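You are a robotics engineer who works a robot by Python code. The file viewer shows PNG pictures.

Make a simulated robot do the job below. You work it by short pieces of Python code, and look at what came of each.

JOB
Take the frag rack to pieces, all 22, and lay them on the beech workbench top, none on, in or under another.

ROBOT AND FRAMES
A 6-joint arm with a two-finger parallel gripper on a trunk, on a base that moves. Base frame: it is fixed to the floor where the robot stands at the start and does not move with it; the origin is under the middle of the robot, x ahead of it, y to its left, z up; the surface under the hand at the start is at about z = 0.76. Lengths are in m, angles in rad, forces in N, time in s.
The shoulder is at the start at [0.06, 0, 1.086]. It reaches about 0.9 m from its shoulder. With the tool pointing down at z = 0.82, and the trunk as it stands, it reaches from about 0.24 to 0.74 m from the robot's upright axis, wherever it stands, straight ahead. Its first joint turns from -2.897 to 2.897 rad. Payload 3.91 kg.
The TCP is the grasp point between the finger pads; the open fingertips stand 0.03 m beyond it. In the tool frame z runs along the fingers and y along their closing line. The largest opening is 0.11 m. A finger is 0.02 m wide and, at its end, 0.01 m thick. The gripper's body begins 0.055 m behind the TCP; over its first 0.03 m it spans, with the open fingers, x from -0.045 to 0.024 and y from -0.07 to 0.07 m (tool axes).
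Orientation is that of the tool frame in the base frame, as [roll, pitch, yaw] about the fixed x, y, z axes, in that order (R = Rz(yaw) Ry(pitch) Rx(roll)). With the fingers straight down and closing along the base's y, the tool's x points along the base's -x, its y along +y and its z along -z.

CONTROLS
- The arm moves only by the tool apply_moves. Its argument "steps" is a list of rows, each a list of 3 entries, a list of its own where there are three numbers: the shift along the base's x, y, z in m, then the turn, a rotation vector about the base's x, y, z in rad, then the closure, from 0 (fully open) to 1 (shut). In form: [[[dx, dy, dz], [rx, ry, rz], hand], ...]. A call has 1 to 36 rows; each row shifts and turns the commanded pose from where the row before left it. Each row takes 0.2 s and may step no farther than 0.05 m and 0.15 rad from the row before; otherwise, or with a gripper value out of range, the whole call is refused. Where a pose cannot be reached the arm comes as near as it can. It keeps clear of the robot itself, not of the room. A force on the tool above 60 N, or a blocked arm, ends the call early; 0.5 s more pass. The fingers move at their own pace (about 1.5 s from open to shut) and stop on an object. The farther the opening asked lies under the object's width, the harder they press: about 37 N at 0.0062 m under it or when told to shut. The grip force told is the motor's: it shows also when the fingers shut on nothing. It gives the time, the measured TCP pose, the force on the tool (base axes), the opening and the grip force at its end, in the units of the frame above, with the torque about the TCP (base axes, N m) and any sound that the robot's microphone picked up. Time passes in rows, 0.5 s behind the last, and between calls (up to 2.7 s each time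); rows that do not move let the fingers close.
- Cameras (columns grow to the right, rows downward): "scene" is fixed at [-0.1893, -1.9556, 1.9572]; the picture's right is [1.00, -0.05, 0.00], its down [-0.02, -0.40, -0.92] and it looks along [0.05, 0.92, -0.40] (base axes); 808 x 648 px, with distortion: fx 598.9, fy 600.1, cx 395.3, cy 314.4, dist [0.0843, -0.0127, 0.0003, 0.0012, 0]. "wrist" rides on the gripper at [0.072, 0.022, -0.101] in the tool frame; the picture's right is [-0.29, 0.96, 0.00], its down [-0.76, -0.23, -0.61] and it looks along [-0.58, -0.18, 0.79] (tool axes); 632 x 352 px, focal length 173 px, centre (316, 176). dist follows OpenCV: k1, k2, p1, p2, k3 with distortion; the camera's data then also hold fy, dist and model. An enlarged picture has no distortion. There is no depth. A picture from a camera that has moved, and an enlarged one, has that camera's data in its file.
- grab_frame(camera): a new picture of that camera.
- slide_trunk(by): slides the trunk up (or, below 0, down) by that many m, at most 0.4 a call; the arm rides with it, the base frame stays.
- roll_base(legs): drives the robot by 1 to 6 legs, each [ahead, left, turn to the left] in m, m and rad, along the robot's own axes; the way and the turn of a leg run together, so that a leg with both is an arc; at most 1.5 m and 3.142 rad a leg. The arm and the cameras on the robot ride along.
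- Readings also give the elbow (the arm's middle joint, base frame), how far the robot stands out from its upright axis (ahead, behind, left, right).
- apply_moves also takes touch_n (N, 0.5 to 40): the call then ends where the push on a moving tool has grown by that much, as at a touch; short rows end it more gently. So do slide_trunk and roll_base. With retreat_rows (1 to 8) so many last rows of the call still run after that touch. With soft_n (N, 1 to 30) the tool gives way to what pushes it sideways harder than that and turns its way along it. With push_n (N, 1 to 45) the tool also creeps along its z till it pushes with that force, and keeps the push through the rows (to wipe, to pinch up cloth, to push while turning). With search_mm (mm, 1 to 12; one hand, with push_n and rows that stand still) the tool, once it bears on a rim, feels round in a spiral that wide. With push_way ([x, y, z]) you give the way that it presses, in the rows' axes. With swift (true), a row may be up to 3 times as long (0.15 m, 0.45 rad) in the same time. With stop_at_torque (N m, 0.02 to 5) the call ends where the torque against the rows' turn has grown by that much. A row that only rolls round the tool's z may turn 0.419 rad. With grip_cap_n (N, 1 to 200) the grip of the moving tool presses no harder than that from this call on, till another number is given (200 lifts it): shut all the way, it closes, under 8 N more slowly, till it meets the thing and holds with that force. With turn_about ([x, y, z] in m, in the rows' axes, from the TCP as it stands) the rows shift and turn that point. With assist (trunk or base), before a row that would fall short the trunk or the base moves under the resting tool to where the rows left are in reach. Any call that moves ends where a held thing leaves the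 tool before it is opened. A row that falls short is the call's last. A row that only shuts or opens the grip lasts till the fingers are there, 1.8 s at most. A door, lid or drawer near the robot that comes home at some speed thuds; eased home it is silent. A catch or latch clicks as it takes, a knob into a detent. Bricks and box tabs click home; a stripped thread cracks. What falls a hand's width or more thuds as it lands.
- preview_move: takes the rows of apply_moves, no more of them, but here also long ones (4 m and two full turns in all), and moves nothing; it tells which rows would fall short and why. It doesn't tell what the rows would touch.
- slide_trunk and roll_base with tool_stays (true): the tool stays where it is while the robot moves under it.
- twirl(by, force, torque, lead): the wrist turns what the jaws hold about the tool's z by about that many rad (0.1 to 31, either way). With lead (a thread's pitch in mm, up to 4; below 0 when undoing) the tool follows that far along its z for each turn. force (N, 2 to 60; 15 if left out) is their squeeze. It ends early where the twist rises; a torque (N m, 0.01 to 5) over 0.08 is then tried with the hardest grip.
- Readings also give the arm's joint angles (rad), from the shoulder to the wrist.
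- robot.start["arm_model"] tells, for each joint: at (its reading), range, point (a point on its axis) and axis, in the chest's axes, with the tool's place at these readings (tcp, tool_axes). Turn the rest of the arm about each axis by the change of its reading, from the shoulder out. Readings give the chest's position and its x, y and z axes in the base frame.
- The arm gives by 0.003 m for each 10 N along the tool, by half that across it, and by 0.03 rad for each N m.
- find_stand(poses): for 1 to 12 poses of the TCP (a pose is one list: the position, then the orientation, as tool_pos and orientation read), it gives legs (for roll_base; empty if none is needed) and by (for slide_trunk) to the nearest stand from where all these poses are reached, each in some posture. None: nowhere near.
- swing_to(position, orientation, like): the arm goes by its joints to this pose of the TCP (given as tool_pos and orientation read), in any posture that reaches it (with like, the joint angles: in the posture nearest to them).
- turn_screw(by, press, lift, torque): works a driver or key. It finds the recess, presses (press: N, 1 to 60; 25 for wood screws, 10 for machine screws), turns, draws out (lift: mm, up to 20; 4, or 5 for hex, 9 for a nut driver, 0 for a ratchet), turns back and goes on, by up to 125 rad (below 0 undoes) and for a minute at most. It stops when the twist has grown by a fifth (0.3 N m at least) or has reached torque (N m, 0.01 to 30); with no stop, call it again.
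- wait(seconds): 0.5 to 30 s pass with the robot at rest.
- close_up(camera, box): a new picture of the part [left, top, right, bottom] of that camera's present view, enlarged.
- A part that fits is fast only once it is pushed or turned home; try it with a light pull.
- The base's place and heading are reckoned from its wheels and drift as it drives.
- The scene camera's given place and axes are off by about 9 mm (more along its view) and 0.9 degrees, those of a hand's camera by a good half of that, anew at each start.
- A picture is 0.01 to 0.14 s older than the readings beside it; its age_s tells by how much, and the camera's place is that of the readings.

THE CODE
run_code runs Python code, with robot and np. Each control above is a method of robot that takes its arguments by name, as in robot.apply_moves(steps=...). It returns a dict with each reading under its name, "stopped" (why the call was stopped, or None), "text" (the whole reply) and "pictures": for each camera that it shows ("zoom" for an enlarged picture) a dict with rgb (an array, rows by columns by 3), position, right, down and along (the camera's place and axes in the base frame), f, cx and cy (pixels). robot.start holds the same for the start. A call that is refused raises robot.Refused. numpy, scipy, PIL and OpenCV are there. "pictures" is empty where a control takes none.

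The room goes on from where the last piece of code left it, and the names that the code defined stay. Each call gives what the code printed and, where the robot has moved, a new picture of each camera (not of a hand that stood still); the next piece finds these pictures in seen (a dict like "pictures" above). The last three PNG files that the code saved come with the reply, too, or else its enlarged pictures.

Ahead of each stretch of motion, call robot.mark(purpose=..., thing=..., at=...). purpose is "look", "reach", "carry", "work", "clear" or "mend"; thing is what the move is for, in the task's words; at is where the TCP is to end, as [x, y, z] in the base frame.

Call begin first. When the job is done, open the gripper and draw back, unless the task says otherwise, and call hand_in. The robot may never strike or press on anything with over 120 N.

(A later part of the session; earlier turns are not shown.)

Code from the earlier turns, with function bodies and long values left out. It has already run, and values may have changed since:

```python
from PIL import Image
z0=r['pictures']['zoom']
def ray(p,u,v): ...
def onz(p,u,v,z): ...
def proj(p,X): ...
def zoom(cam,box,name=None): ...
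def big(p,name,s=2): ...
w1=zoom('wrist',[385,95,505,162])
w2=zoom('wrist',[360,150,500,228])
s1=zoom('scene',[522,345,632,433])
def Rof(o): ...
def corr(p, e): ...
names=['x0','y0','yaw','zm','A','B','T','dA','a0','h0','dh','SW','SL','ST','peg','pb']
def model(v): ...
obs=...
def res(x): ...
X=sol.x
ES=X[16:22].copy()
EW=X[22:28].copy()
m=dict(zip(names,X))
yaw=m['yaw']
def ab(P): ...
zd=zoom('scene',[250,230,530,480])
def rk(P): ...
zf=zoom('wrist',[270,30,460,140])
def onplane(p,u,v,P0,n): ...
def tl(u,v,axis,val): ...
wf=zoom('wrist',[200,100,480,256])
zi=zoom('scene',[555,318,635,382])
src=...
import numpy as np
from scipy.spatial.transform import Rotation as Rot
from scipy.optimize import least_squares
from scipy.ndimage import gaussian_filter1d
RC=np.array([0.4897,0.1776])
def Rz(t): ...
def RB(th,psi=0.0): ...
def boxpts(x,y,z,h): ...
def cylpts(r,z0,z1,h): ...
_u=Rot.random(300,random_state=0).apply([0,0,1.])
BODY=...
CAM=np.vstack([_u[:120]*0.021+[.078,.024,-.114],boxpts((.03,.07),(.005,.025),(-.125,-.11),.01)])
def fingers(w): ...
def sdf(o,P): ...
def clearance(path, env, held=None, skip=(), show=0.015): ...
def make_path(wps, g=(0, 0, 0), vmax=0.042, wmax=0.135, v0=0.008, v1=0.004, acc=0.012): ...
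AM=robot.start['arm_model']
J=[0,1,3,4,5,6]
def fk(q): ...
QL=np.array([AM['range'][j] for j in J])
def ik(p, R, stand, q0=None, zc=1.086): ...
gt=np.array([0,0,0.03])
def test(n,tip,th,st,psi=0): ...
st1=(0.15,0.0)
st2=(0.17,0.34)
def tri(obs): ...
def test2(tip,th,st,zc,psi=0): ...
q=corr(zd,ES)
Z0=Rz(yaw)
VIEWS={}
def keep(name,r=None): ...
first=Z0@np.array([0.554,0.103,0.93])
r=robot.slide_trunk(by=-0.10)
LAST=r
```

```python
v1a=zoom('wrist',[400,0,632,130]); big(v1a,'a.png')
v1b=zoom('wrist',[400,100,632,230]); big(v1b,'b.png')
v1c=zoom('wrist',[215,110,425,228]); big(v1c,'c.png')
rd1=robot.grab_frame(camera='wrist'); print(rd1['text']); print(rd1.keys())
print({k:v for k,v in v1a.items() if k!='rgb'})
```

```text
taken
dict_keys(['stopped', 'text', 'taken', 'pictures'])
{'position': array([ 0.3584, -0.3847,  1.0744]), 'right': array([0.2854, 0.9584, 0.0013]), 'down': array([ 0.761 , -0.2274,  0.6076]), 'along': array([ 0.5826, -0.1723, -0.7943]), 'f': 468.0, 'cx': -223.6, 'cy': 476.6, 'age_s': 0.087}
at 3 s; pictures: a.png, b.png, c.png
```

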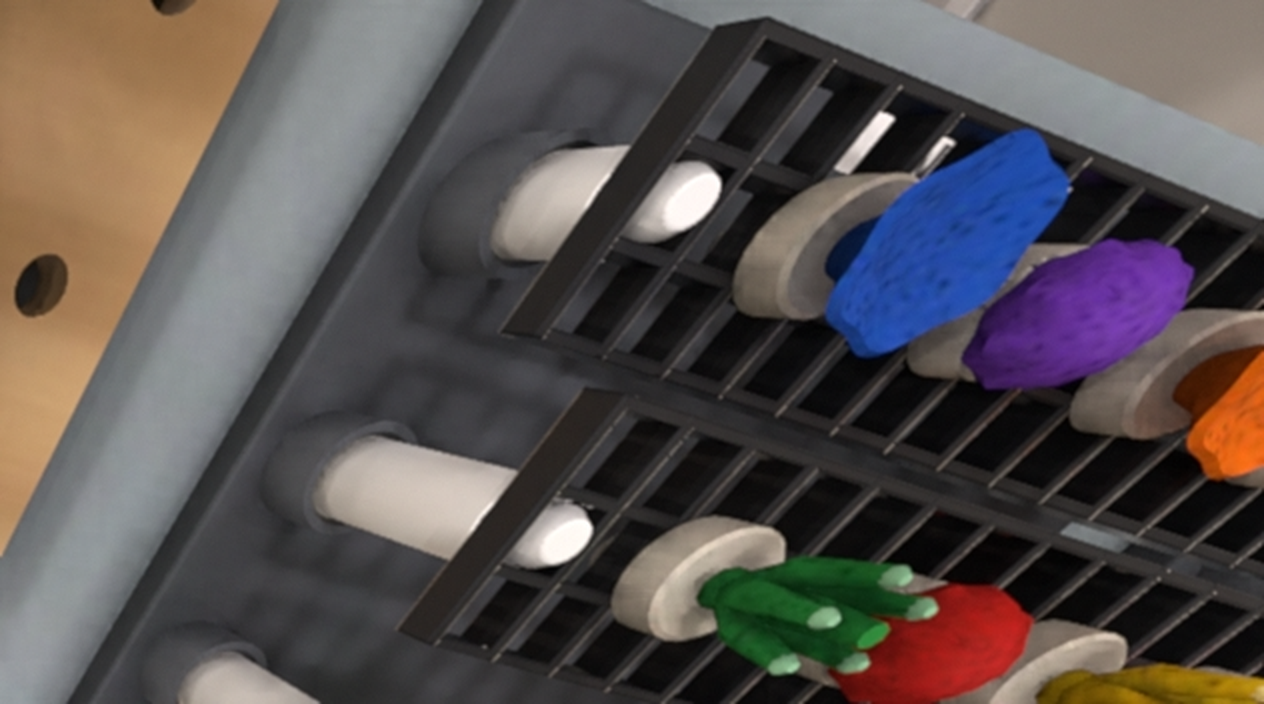

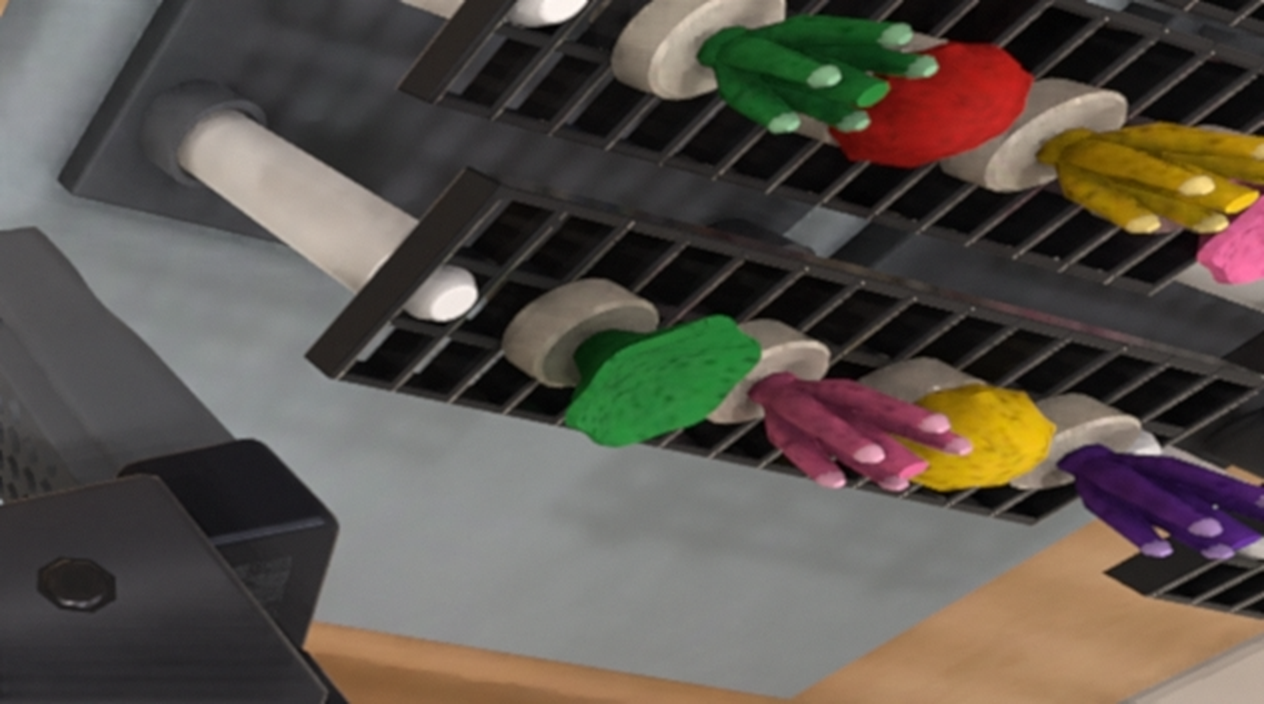

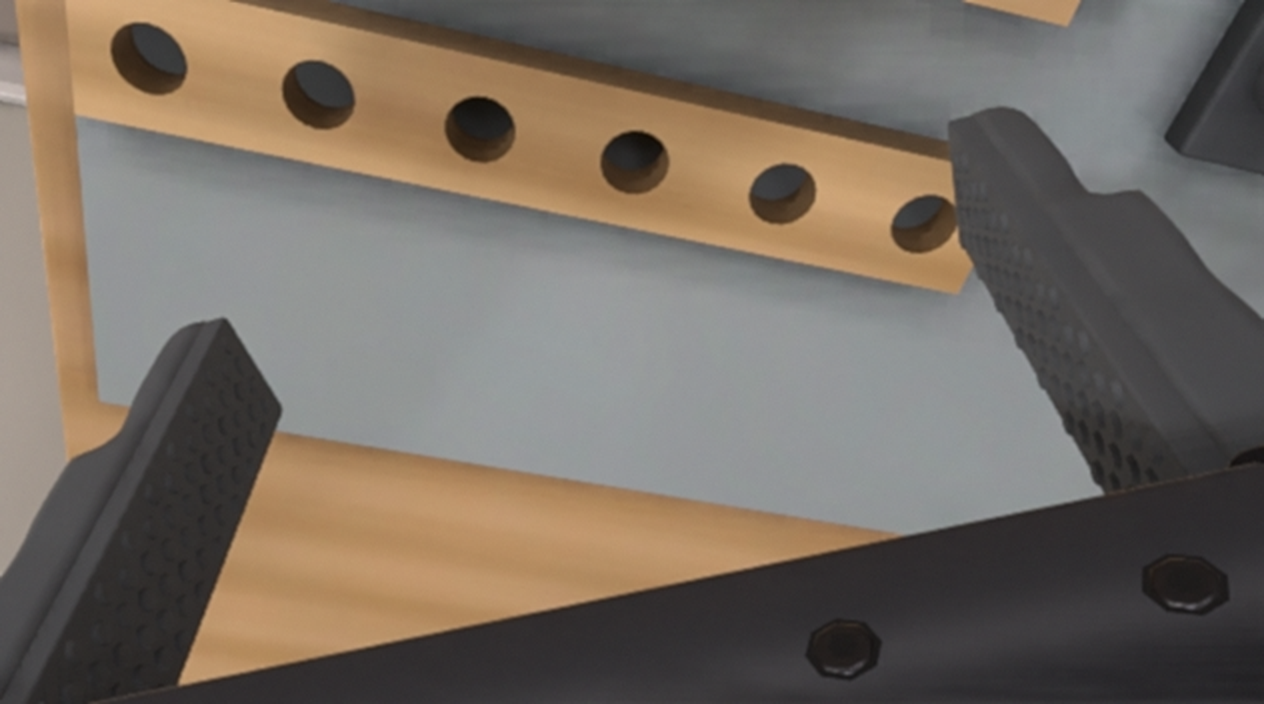

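```python
FR=dict(yaw=yaw,off=np.zeros(3))
def toW(p): return Rz(FR['yaw'])@np.array(p,float)+FR['off']
def toB(P): return Rz(FR['yaw']).T@(np.array(P,float)-FR['off'])
def nowB(r=None):
    r=r or LAST
    return toB(r['tool_pos']),Rz(FR['yaw']).T@Rof(r['orientation'])
def angles(R):
    psi=np.degrees(np.arctan2(-R[0,1],R[1,1])); z=Rz(-np.radians(psi))@R[:,2]
    return np.degrees(np.arctan2(-z[0],-z[2])),psi
WID=0.11
def here(g,w=None):
    p,R=nowB(); th,psi=angles(R); return (*(p+R@np.array(g,float)),th,psi,WID if w is None else w)
def rows_of(path):
    p,R=np.array(LAST['tool_pos']),Rof(LAST['orientation']); rows=[]
    for pb,Rb,w in path[1:]:
        P=toW(pb); Rw=Rz(FR['yaw'])@Rb
        rows.append([[float(v) for v in P-p],[float(v) for v in Rot.from_matrix(Rw@R.T).as_rotvec()],float(np.clip(1-w/0.11,0,1))]); p,R=P,Rw
    return rows
def brief(r,g=(0,0,0.03)):
    p,R=nowB(r); th,psi=angles(R); tip=p+R@np.array(g)
    extra=[l for l in r['text'].split('\n') if not l.startswith(('t:','tool_pos','orientation','ft_','grip_width','finger_force','joint','elbow','trunk','robot x','stands','chest'))]
    print(f"t{r['t']} tip {tip} th {th:.1f} psi {psi:.1f} roll {np.degrees(np.arcsin(R[2,1])):.1f} w {r['grip_width']} Fg {r['finger_force']} F {r['ft_force']} T {r['ft_torque']} zc {r['chest position'][2]}",r['stopped'] or '',*extra)
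def run(path,closed=False,**kw):
    global LAST,WID
    rows=rows_of(path)
    if closed:
        for x in rows: x[2]=1.0
    for i in range(0,len(rows),36):
        LAST=robot.apply_moves(steps=rows[i:i+36],**kw); brief(LAST)
        if LAST['stopped']: break
    if not closed: WID=path[-1][2]
    return LAST
def mark(purpose,thing,path):
    robot.mark(purpose=purpose,thing=thing,at=[round(float(v),4) for v in toW(path[-1][0])])
G=dict(zm=0.7714,zw=0.7634,a0=0.0044,dA=0.0596,h0=0.0654,dh=0.0292,pb=0.1068,fp=0.0494)
COL={2:['green plate','pink branch','yellow ball','purple branch'],1:['green branch','red ball','yellow branch','pink plate'],0:['blue plate','purple ball','orange plate','green ball']}
GONE=set(); LAID={}
def tierA(k,c=RC): return c[0]+G['a0']+(k-1)*G['dA']
def tierZ(k): return G['zm']+G['h0']+k*G['dh']
def env():
    zm,zw=G['zm'],G['zw']
    E={'wood':('b',(.376,-.31,.70),(.98,.834,zw)),'mat':('b',(.376,-.289,zw),(.771,.619,zm)),'board':('b',(.393,-.27,zm),(.556,-.005,zm+.02)),'strip':('b',(.60,-.28,zm),(.645,.003,zm+.02)),
       'spare1':('c',(.531,-.086),.014,zm,zm+.05),'spare2':('c',(.417,-.085),.014,zm,zm+.06),'riser':('b',(.781,.238,zw),(.98,.70,zw+.138)),'wallB':('b',(.985,-1,0),(1.2,1,2)),'wallL':('b',(-1,.838,0),(1.2,1.0,2))}
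    for pre,c in (('',RC),('smp',np.array([.505,.479]))):
        its={'plate':('b',(c[0]-.095,c[1]-.128,zm),(c[0]+.095,c[1]+.128,zm+.012))}
        for k in range(3):
            a,z=tierA(k,c),tierZ(k)
            its[f'S{k}']=('b',(a-.0258,c[1]-.116,z-.01),(a+.0258,c[1]+.116,z))
            for s,sn in ((-1,'r'),(1,'l')):
                its[f'P{k}{sn}']=('c',(a,c[1]+s*G['pb']),.0105,zm,z-.01); its[f'P{k}{sn}peg']=('c',(a,c[1]+s*G['pb']),.007,zm,z+.003)
                its[f'K{k}{sn}']=('c',(a,c[1]+s*G['pb']),.0148,zm,zm+.033)
            for j in range(4):
                n=COL[k][j]; b=c[1]+(j-1.5)*G['fp']
                its[f'F{k}{j}']=('c',(a,b),.0127,z,z+(.039 if 'branch' in n else .031))
                if 'plate' in n: its[f'F{k}{j}rim']=('c',(a,b),.018,z+.018,z+.031)
        for n,o in its.items():
            if pre or not any(n.startswith(x) for x in GONE): E[pre+n]=o
    E.update(LAID); return E
gt=np.array([0,0,0.03])
a_,b_,z_=tierA(2),RC[1]-1.5*G['fp'],tierZ(2)
path,fine=make_path([here(gt),(a_+0.022,b_,z_+0.052,30,0,0.046)],g=gt)
print(len(path),clearance(fine,env(),show=0.03))
print(robot.preview_move(steps=rows_of(path))['text'])
mark('reach','green plate frag on the top shelf',path)
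r=run(path)
v2a=zoom('wrist',[200,40,500,207]); big(v2a,'a.png')
v2b=zoom('wrist',[380,0,632,140]); big(v2b,'b.png')
s2=zoom('scene',[535,315,645,403]); big(s2,'c.png'); RD2=LAST
```

```text
12 fing/F20rim 19@22, fing/F21 19@33, fing/F20 21@22
every row is in reach
t7.0 tip [0.578  0.1055 0.9475] th 30.3 psi -0.1 roll 0.0 w 0.0463 Fg 0.0 F [0.0, -0.8, 0.5] T [-0.01, 0.0, 0.02] zc 0.9869
at 7 s; pictures: scene, wrist, a.png, b.png, c.png
```

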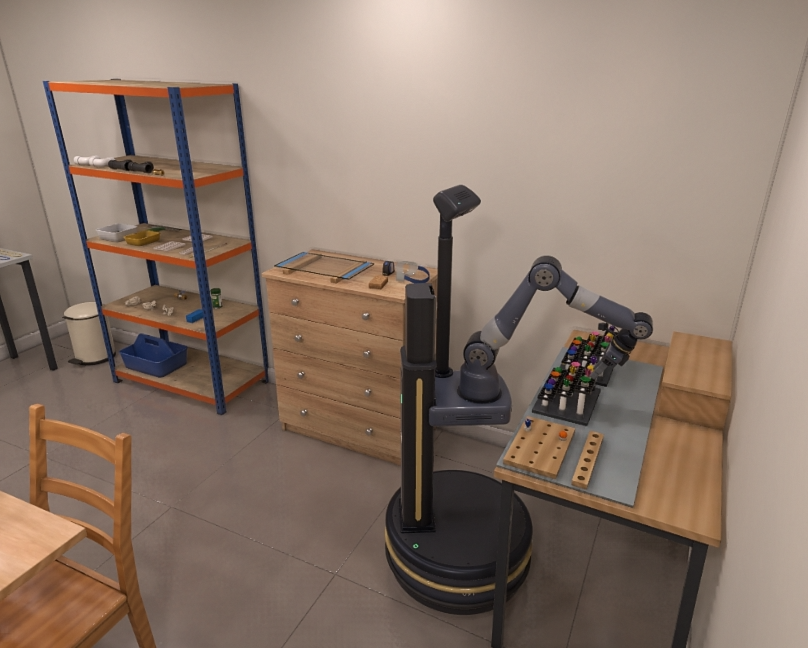

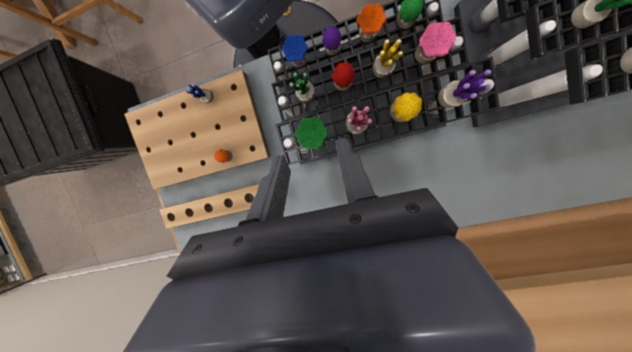

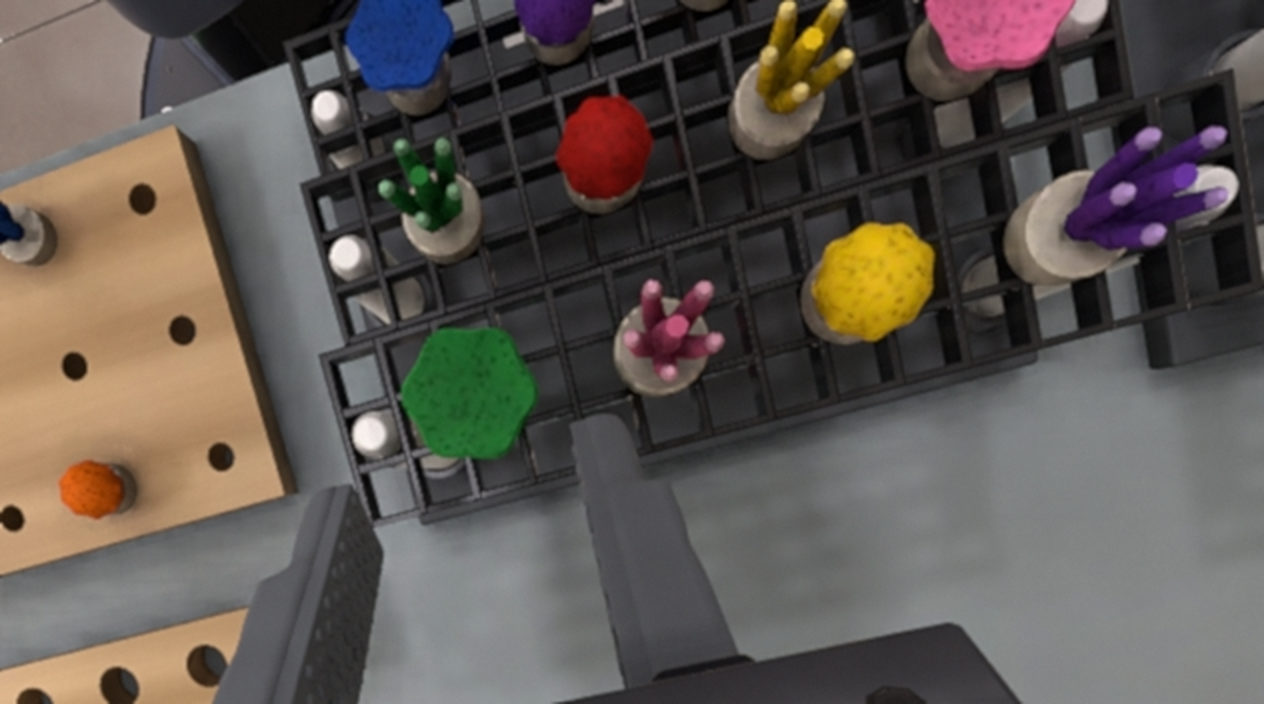

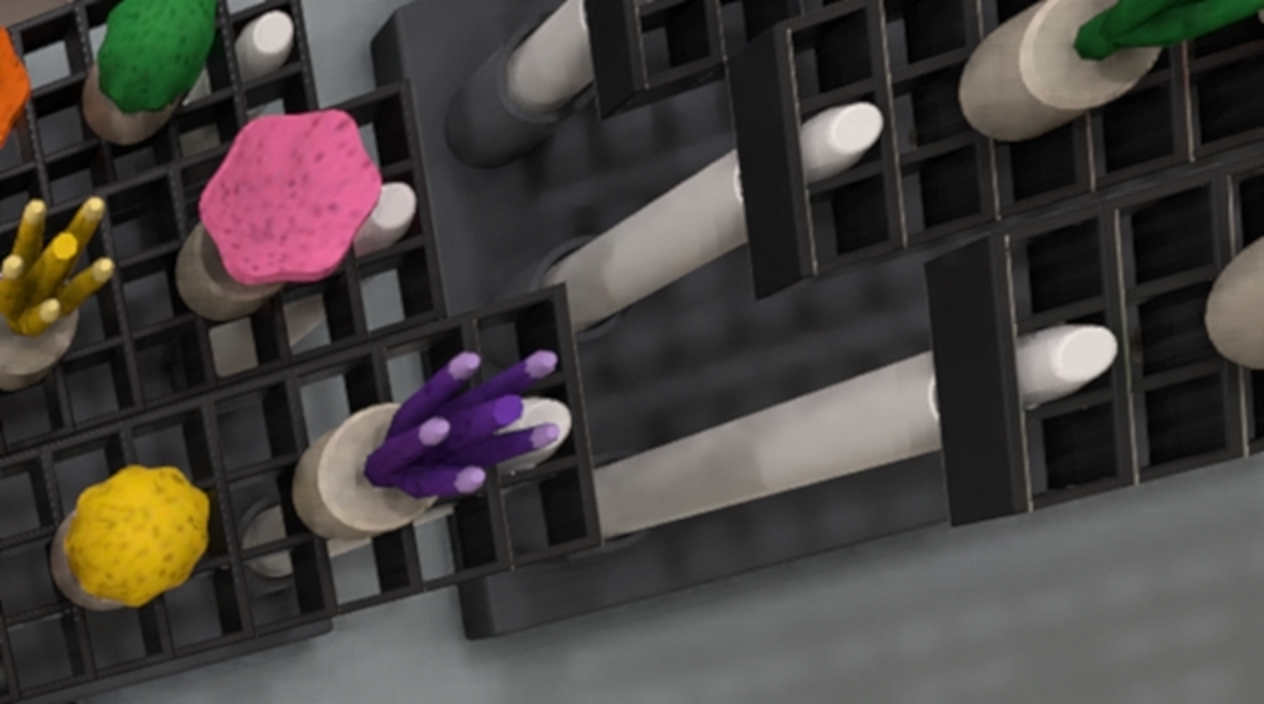

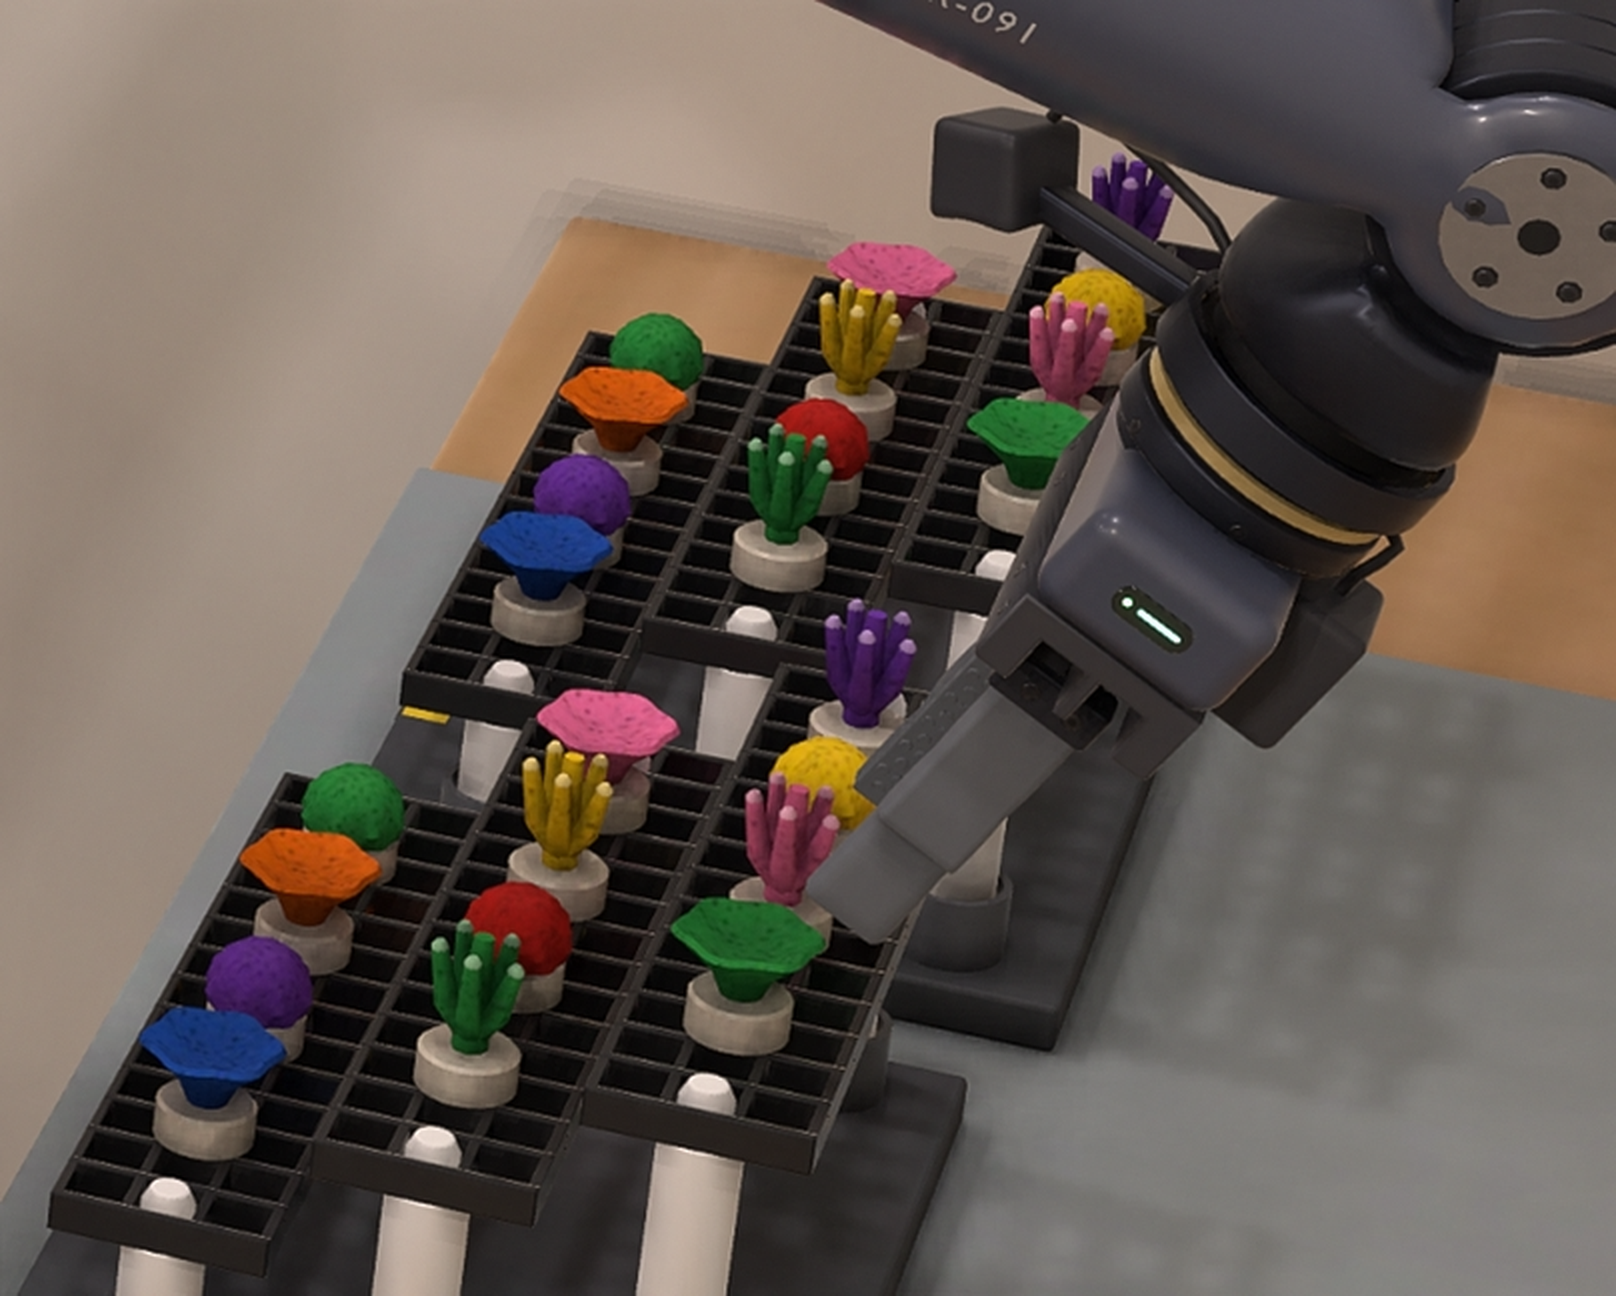

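```python
scr=zoom('wrist',[150,110,500,305])
OBS=[('s',None,s1,obs[0][2]),('w',(0,'v0'),w1,obs[1][2]),('w',(0,'v0'),w2,obs[2][2]),
('s',None,s1,dict(Xpink=(988,353),Xpurple=(1064,180),Xgreen=(672,497),Xyellow=(764,320))),
('w',(1,'v1'),v1a,dict(S0frt=(768,17),S0frb=(715,27),S0brt=(543,338),S0brb=(501,330),G0r=(693,196),S1frt=(625,394),S1frb=(584,388),S1brt=(433,645),S1brb=(398,629),G1r=(565,535),Xgreen=(872,633))),
('w',(1,'v1'),v1b,dict(Pbrb=(58,179),Pbrt=(73,194),S2frt=(501,185),S2frb=(467,168),S2brt=(333,380),S2brb=(305,355),G2r=(454,299),S2blt=(1035,524),S1blt=(1153,294),Xpink=(908,470),Xyellow=(1240,202))),
('w',(1,'v2'),v2a,dict(S0frt=(284,42),S1frt=(301,183),S2frt=(319,355),S2brt=(374,525),S2flt=(1232,69),G0r=(326,106),G1r=(346,255),G2r=(371,434),Pbrt=(421,524),Pblt=(1038,361),Xpink=(676,328),Xpurple=(1184,177),Xgreen=(419,177),Xyellow=(812,40))),
('w',(1,'v2'),v2b,dict(S2flt=(566,283),S2blt=(603,545),S1flt=(411,78),G0l=(272,32),Xpurple=(507,408),Xyellow=(64,247)))]
def tp(r): return np.array(r['tool_pos']),Rof(r['orientation'])
TOOLOBS=[((0,'v0'),s1,tp(robot.start),(0,-0.065,0.03),(216,509)),((0,'v0'),s1,tp(robot.start),(0,0.055,0.03),(76,237)),((1,'v2'),s2,tp(RD2),(0,-0.0332,0.03),(842,920))]
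# nominal hand camera in the tool frame
Tt,Rt=tp(RD2)
def intool(p):
    q=dict(p); q['position']=Rt.T@(v2a['position']-Tt)
    for k in ('right','down','along'): q[k]=Rt.T@v2a[k]
    return q
print({k:v for k,v in intool(v2a).items() if k!='rgb'})
FOBS=[(v1c,(.01,-.0551,.03),(224,318)),(v1c,(-.01,-.0551,.03),(282,410)),(v1c,(.01,.0551,.03),(949,123)),(v2a,(.01,-.02315,.03),(350,485)),(v2a,(-.01,-.02315,.03),(383,556)),(v2a,(.01,.02315,.03),(571,424))]
SCR=[(-1,0,(169,500)),(-1,1,(318,473)),(1,1,(742,392)),(1,0,(948,354))]
XN=['Xpink','Xpurple','Xgreen','Xyellow']
def ba(x_init=None):
    vs=sorted({o[1] for o in OBS if o[1]}|{o[0] for o in TOOLOBS}); ns=max(v[0] for v in vs)
    def un(x):
        i=28; Xp=x[i:i+12].reshape(4,3); i+=12; sc=x[i:i+5]; i+=5; od=np.vstack([np.zeros(3),x[i:i+3*ns].reshape(ns,3)]); i+=3*ns
        return Xp,sc,od,dict(zip(vs,x[i:].reshape(-1,6)))
    def torep(P,o): c=np.array([.51,-.09,0]); return Rz(o[2])@(P-c)+c+[o[0],o[1],0]
    def f(x,lab=None):
        d=model(x[:16]); Es,Ew=x[16:22],x[22:28]; Xp,sc,od,pv=un(x); d.update(zip(XN,Xp)); r=[]
        for c,v,p,o in OBS:
            q=corr(p,Es) if c=='s' else corr(p,Ew+pv[v])
            for k,uv in o.items():
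                P=d[k] if c=='s' else torep(d[k],od[v[0]])
                e=(proj(q,P)-np.array(uv)/2); r+=list(e/(1.0 if k[0]!='P' else 1.5))
                if lab is not None and np.abs(e).max()>2: lab.append((v,k,np.round(e,1)))
        for v,p,(T,R),pt,uv in TOOLOBS:
            P=T+R@np.array(pt); o=od[v[0]]; c=np.array([.51,-.09,0]); P=Rz(-o[2])@(P-c-[o[0],o[1],0])+c
            e=proj(corr(p,Es),P)-np.array(uv)/2; r+=list(e/1.5)
            if lab is not None: lab.append(('tool',np.round(e,1)))
        for p,pt,uv in FOBS:
            e=proj(corr(intool(p),Ew),np.array(pt)*[sc[3]/.01,1,sc[4]/.03])-np.array(uv)/2; r+=list(e/1.0)
            if lab is not None: lab.append(('fing',np.round(e,1)))
        for s,i,uv in SCR:
            e=proj(corr(intool(scr),Ew),[.022,s*sc[i],sc[2]])-np.array(uv)/2; r+=list(e/1.0)
            if lab is not None: lab.append(('screw',np.round(e,1)))
        r+=[(sc[3]-.01)/.0005,(sc[4]-.03)/.0004]
        r+=list(Es[:3]/0.01)+list(Es[3:]/0.008)+list(Ew[:3]/0.006)+list(Ew[3:]/0.004)
        r+=list((od[1:]/[.01,.01,.02]).ravel())
        for v in vs: r+=list(pv[v][:3]/0.002)+list(pv[v][3:]/0.0005)
        return np.array(r)
    x=np.r_[X[:28],np.tile([.55,-.1,.92],4),[.045,.025,-.063,.01,.03],np.zeros(3*ns+6*len(vs))]
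    if x_init is not None: x[:45]=x_init[:45]
    s=least_squares(f,x,loss='soft_l1',f_scale=2.0,x_scale=0.01); lab=[]; f(s.x,lab)
    sd=np.sqrt(np.diag(np.linalg.inv(s.jac.T@s.jac))); Xp,sc,od,pv=un(s.x)
    print({n:(round(float(v),4),round(float(e),4)) for n,v,e in zip(names,s.x,sd)}); print('Es',s.x[16:22],'Ew',s.x[22:28],sd[22:28]); print('sc',sc,'od',od); print(pv); print(lab)
    return s.x,Xp,od,torep
XB,Xp,OD,torep=ba()
def setframe(k):
    global m,ES,EW
    m=dict(zip(names,XB)); ES=XB[16:22].copy(); EW=XB[22:28].copy()
    c=torep(np.array([m['x0'],m['y0'],0]),OD[k]); FR['yaw']=m['yaw']+OD[k][2]; FR['off']=c-Rz(FR['yaw'])@np.r_[RC,0]
    G.update(zm=m['zm'],zw=m['zm']-.008,a0=m['a0'],dA=m['dA'],h0=m['h0'],dh=m['dh'],pb=m['pb'],fp=m['pb']/6.5*3)
    print(FR,G)
setframe(1)
for n,P in zip(XN,Xp): print(n,toB(torep(P,OD[1]))-np.r_[RC,G['zm']])
brief(LAST)
```

```text
{'position': array([ 0.0725,  0.0212, -0.0998]), 'right': array([-0.2914,  0.9565, -0.0014]), 'down': array([-0.7592, -0.2322, -0.6079]), 'along': array([-0.5819, -0.1761,  0.794 ]), 'f': 364.1, 'cx': 244.4, 'cy': 286.6, 'age_s': 0.073}
{'x0': (0.513, 0.0011), 'y0': (-0.0837, 0.0013), 'yaw': (-0.5113, 0.0027), 'zm': (0.77, 0.0011), 'A': (0.095, 0.0003), 'B': (0.1282, 0.0005), 'T': (0.0122, 0.0006), 'dA': (0.0598, 0.0002), 'a0': (0.0045, 0.0003), 'h0': (0.0657, 0.0006), 'dh': (0.0292, 0.0002), 'SW': (0.0257, 0.0001), 'SL': (0.1168, 0.0004), 'ST': (0.0101, 0.0002), 'peg': (0.0023, 0.0002), 'pb': (0.1078, 0.0004)}
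Es [ 0.0024 -0.013   0.0093  0.0111  0.0139 -0.0048] Ew [ 0.0031  0.0118 -0.0009  0.0026 -0.0011 -0.007 ] [0.0023 0.0018 0.0018 0.0002 0.0005 0.0005]
sc [ 0.0457  0.0251 -0.0626  0.0095  0.0296] od [[ 0.      0.      0.    ]
 [ 0.0011 -0.0012  0.0008]]
{(0, 'v0'): array([-0.0009,  0.001 ,  0.0021,  0.0002,  0.0003, -0.0002]), (1, 'v1'): array([ 0.0008,  0.0023,  0.0024,  0.0004,  0.0003, -0.0005]), (1, 'v2'): array([-0.0002, -0.0003, -0.0012, -0.0003, -0.0002,  0.0002])}
[((0, 'v0'), 'Pflt', array([-0.6, -2. ])), ((0, 'v0'), 'S0frt', array([3. , 2.4])), ((0, 'v0'), 'S0brt', array([-2.4, -1. ])), ((1, 'v1'), 'G0r', array([-0.6,  2.3])), ((1, 'v1'), 'G1r', array([0. , 2.6])), ((1, 'v2'), 'S2brt', array([-2.3,  1.4])), ('tool', array([ 0.8, -0.6])), ('tool', array([-0.2, -0.9])), ('tool', array([-1.2, -2.2])), ('fing', array([-0.3,  0.3])), ('fing', array([-0.4,  0.7])), ('fing', array([-1.2, -0.5])), ('fing', array([ 1.4, -0.9])), ('fing', array([ 1.4, -1.4])), ('fing', array([-2.2,  0.5])), ('screw', array([0.7, 0.9])), ('screw', array([-0. ,  0.2])), ('screw', array([-0., -0.])), ('screw', array([ 0.2, -0.8]))]
{'yaw': np.float64(-0.5104887276018315), 'off': array([ 0.0001, -0.0006,  0.    ])} {'zm': np.float64(0.7699904418155363), 'zw': np.float64(0.7619904418155363), 'a0': np.float64(0.004532635788791162), 'dA': np.float64(0.0597704603975076), 'h0': np.float64(0.06565302744731046), 'dh': np.float64(0.029230497302063778), 'pb': np.float64(0.107790822129015), 'fp': np.float64(0.04974961021339154)}
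Xpink [ 0.0655 -0.0252  0.1633]
Xpurple [0.0647 0.0755 0.1621]
Xgreen [ 0.0051 -0.0748  0.1342]
Xyellow [0.0056 0.0246 0.1343]
t7.0 tip [0.5783 0.1019 0.9475] th 30.3 psi -0.5 roll 0.0 w 0.0463 Fg 0.0 F [0.0, -0.8, 0.5] T [-0.01, 0.0, 0.02] zc 0.9869
at 7 s; pictures: 037_zoom.png
```

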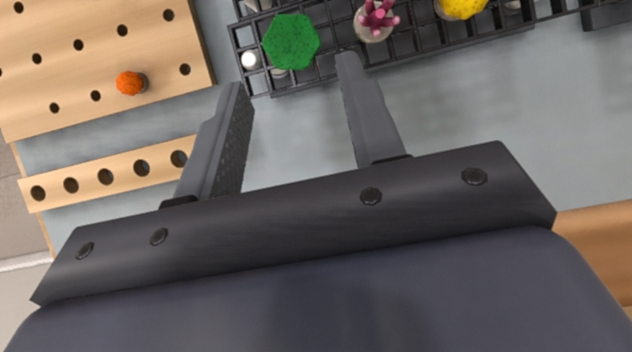

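```python
def fragpos(k,j): return np.array([tierA(k),RC[1]+(j-1.5)*G['fp'],tierZ(k)])
F=fragpos(2,0)
path,fine=make_path([here(gt),(F[0]-.004,F[1],F[2]+.007,30,0,0.046)],g=gt,vmax=0.015)
print(len(path),clearance(fine,env()))
r=run(path,touch_n=3)
a=zoom('wrist',[230,100,410,200]); big(a,'a.png')
if not r['stopped']:
    LAST=robot.apply_moves(steps=[[[0,0,0],[0,0,0],1.0]],grip_cap_n=9); brief(LAST)
b=zoom('wrist',[230,100,410,200]); big(b,'b.png')
c=zoom('scene',[560,345,620,393]); big(c,'c.png')
```

```text
6 fing/P2rpeg -1@15, fing/F21 -1@15, fing/S2 2@15, fing/F20rim 5@8, fing/F20 10@7, fing/P2r 12@15
t10.0 tip [0.5481 0.1023 0.901 ] th 29.7 psi -0.2 roll 0.2 w 0.0463 Fg 0.0 F [0.1, 0.1, 1.8] T [-0.05, 0.0, -0.03] zc 0.9869 stopped in row 5: the force on the tool changed by as much as was asked; the commanded pose now lies on the row's line, as far along as the tool got stopped in row 5: the force on the tool changed by as much as was asked; the commanded pose now lies on the row's line, as far along as the tool got
at 10 s; pictures: scene, wrist, a.png, b.png, c.png
```

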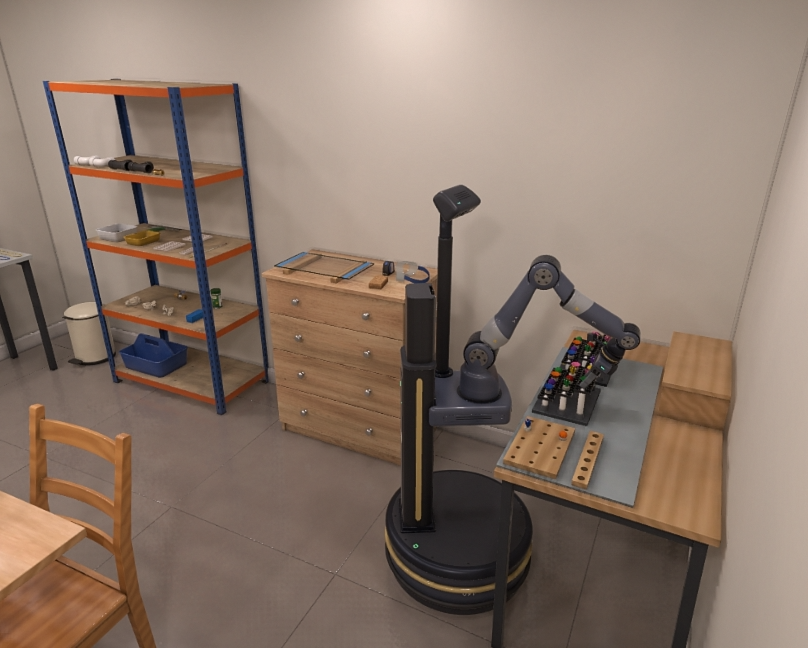

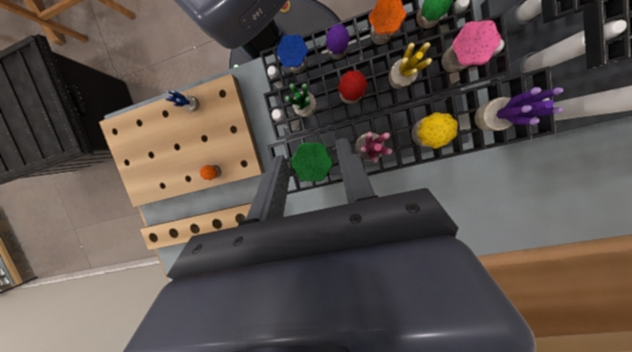

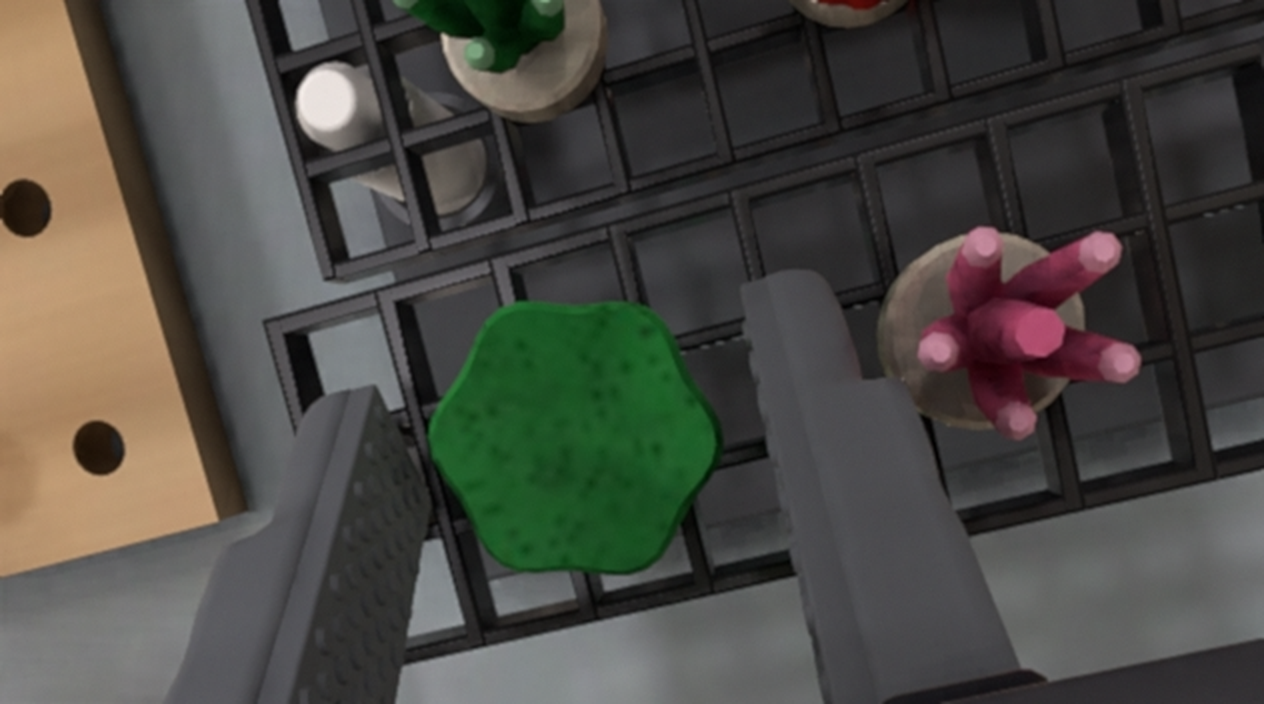

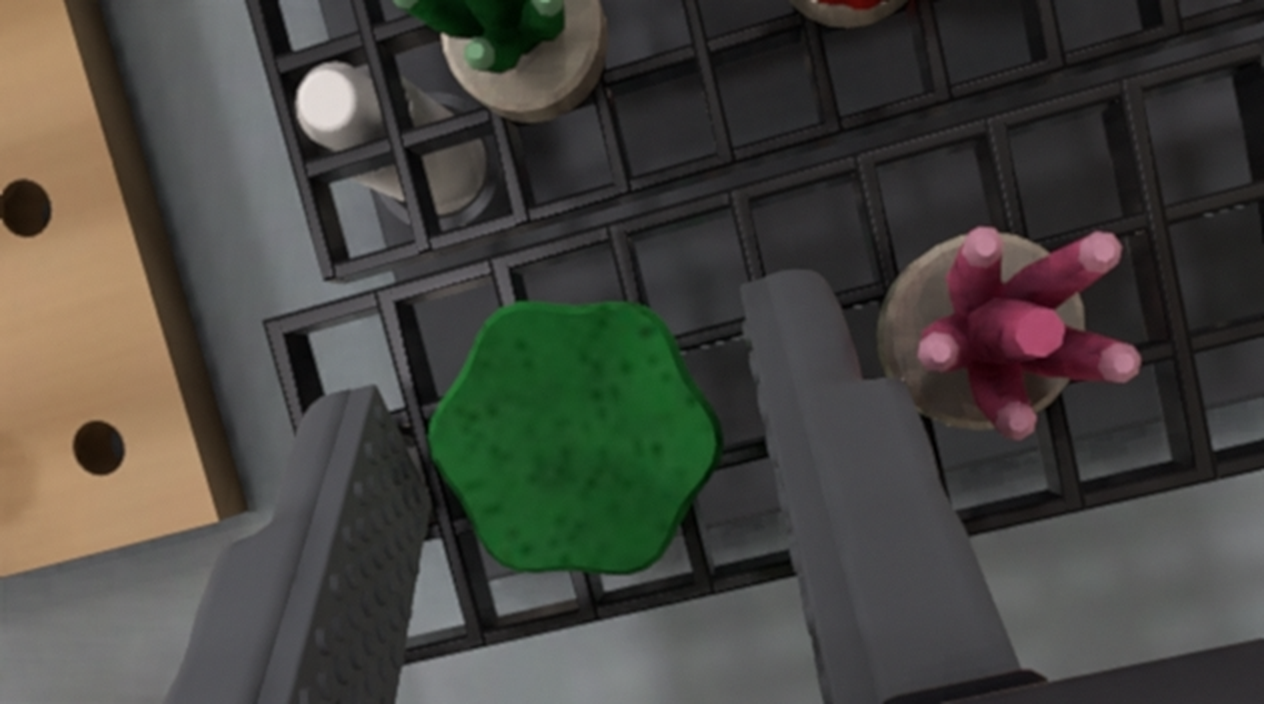

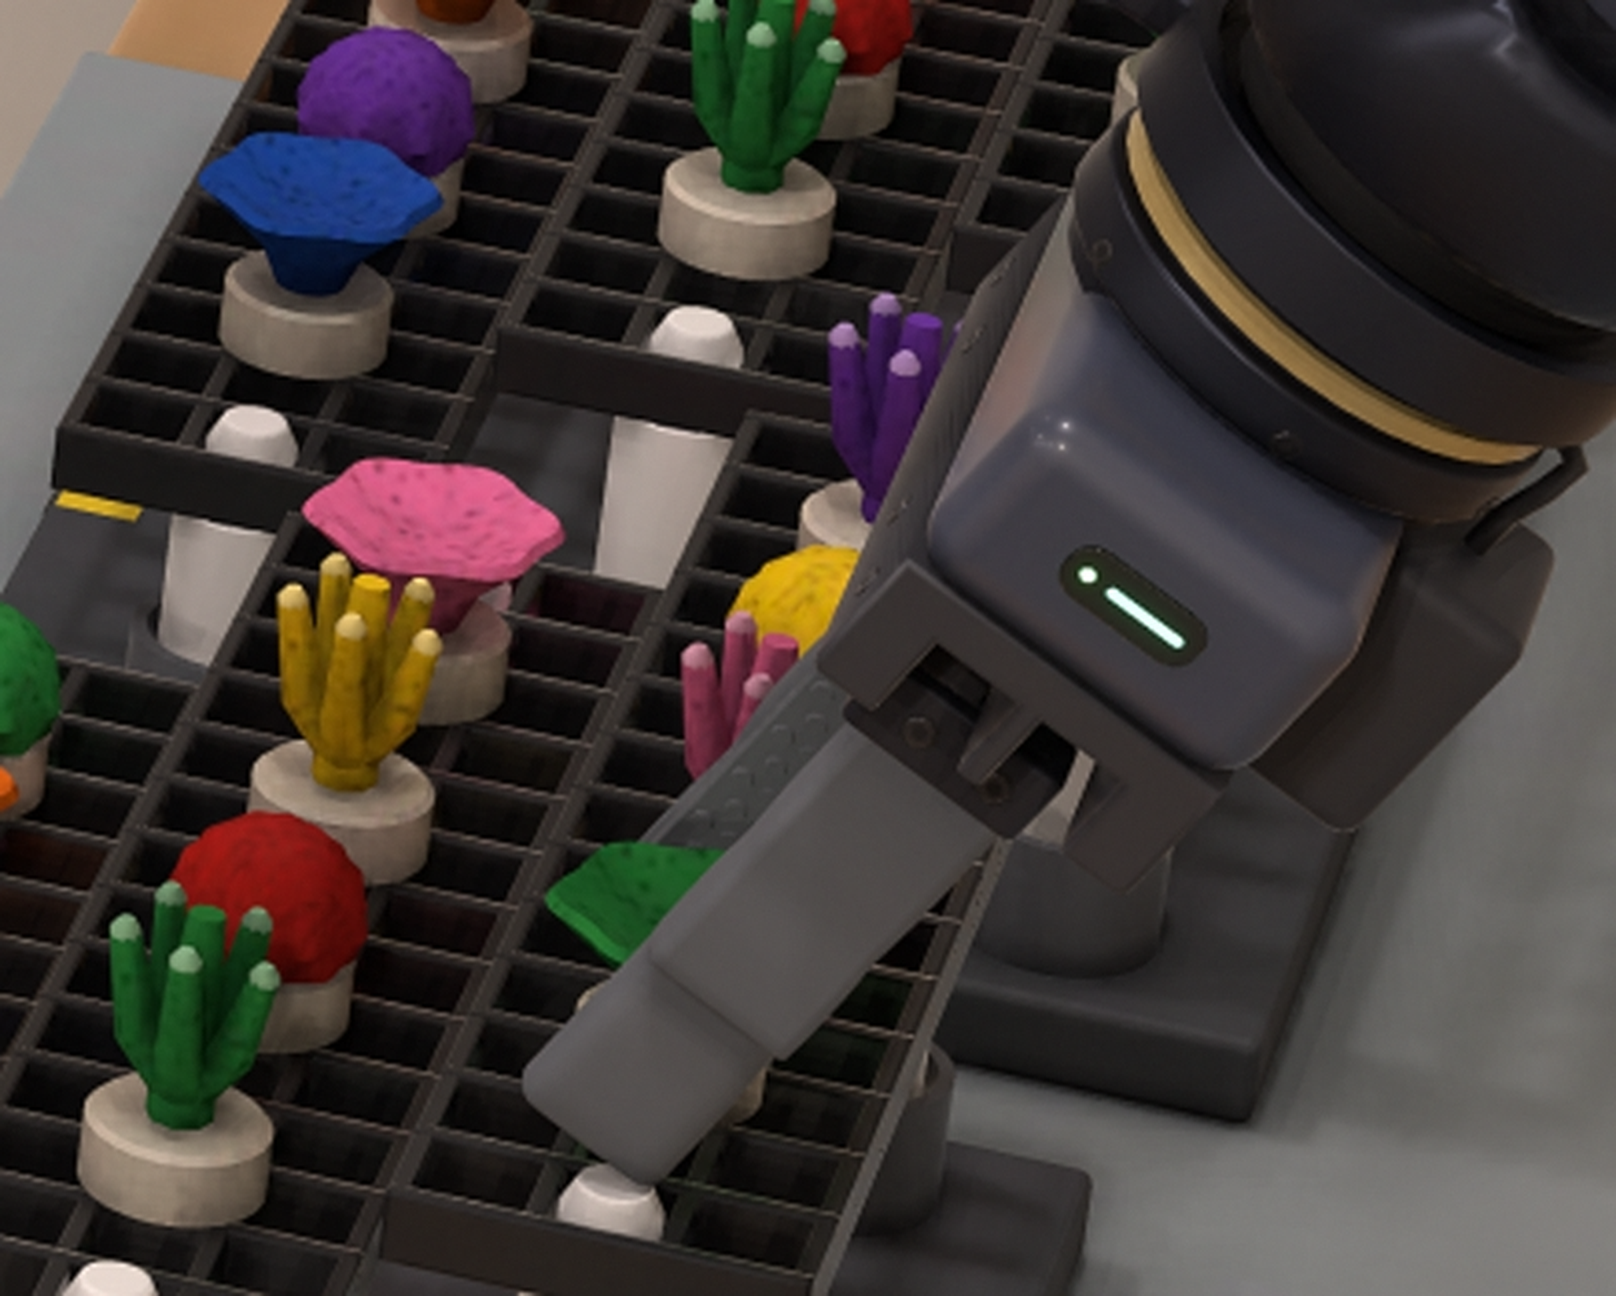

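```python
def brief(r,g=(0,0,0.03)):
    p,R=nowB(r); th,psi=angles(R); tip=p+R@np.array(g)
    extra=[l for l in r['text'].split('\n') if not l.startswith(('t:','tool_pos','orientation','ft_','grip_width','finger_force','joint','elbow','trunk','robot x','stands','chest'))]
    print(f"t{r['t']} tip {tip} th {th:.1f} psi {psi:.1f} roll {np.degrees(np.arcsin(R[2,1])):.1f} w {r['grip_width']} Fg {r['finger_force']} F {r['ft_force']} T {r['ft_torque']} zc {r['chest position'][2]}",*[e[:150] for e in extra])
LAST=robot.apply_moves(steps=[[[0,0,0],[0,0,0],1.0]],grip_cap_n=9); brief(LAST)
b=zoom('wrist',[230,100,410,200]); big(b,'b.png')
c=zoom('scene',[560,345,620,393]); Image.fromarray(c['rgb']).save('c.png')
```

```text
t11.6 tip [0.5478 0.1018 0.9011] th 29.7 psi -0.1 roll -0.1 w 0.0312 Fg 8.5 F [0.4, -0.7, 0.5] T [-0.02, 0.01, -0.03] zc 0.9869 mean force: [0.11, -0.12, 1.77]
at 12 s; pictures: scene, wrist, b.png, c.png
```

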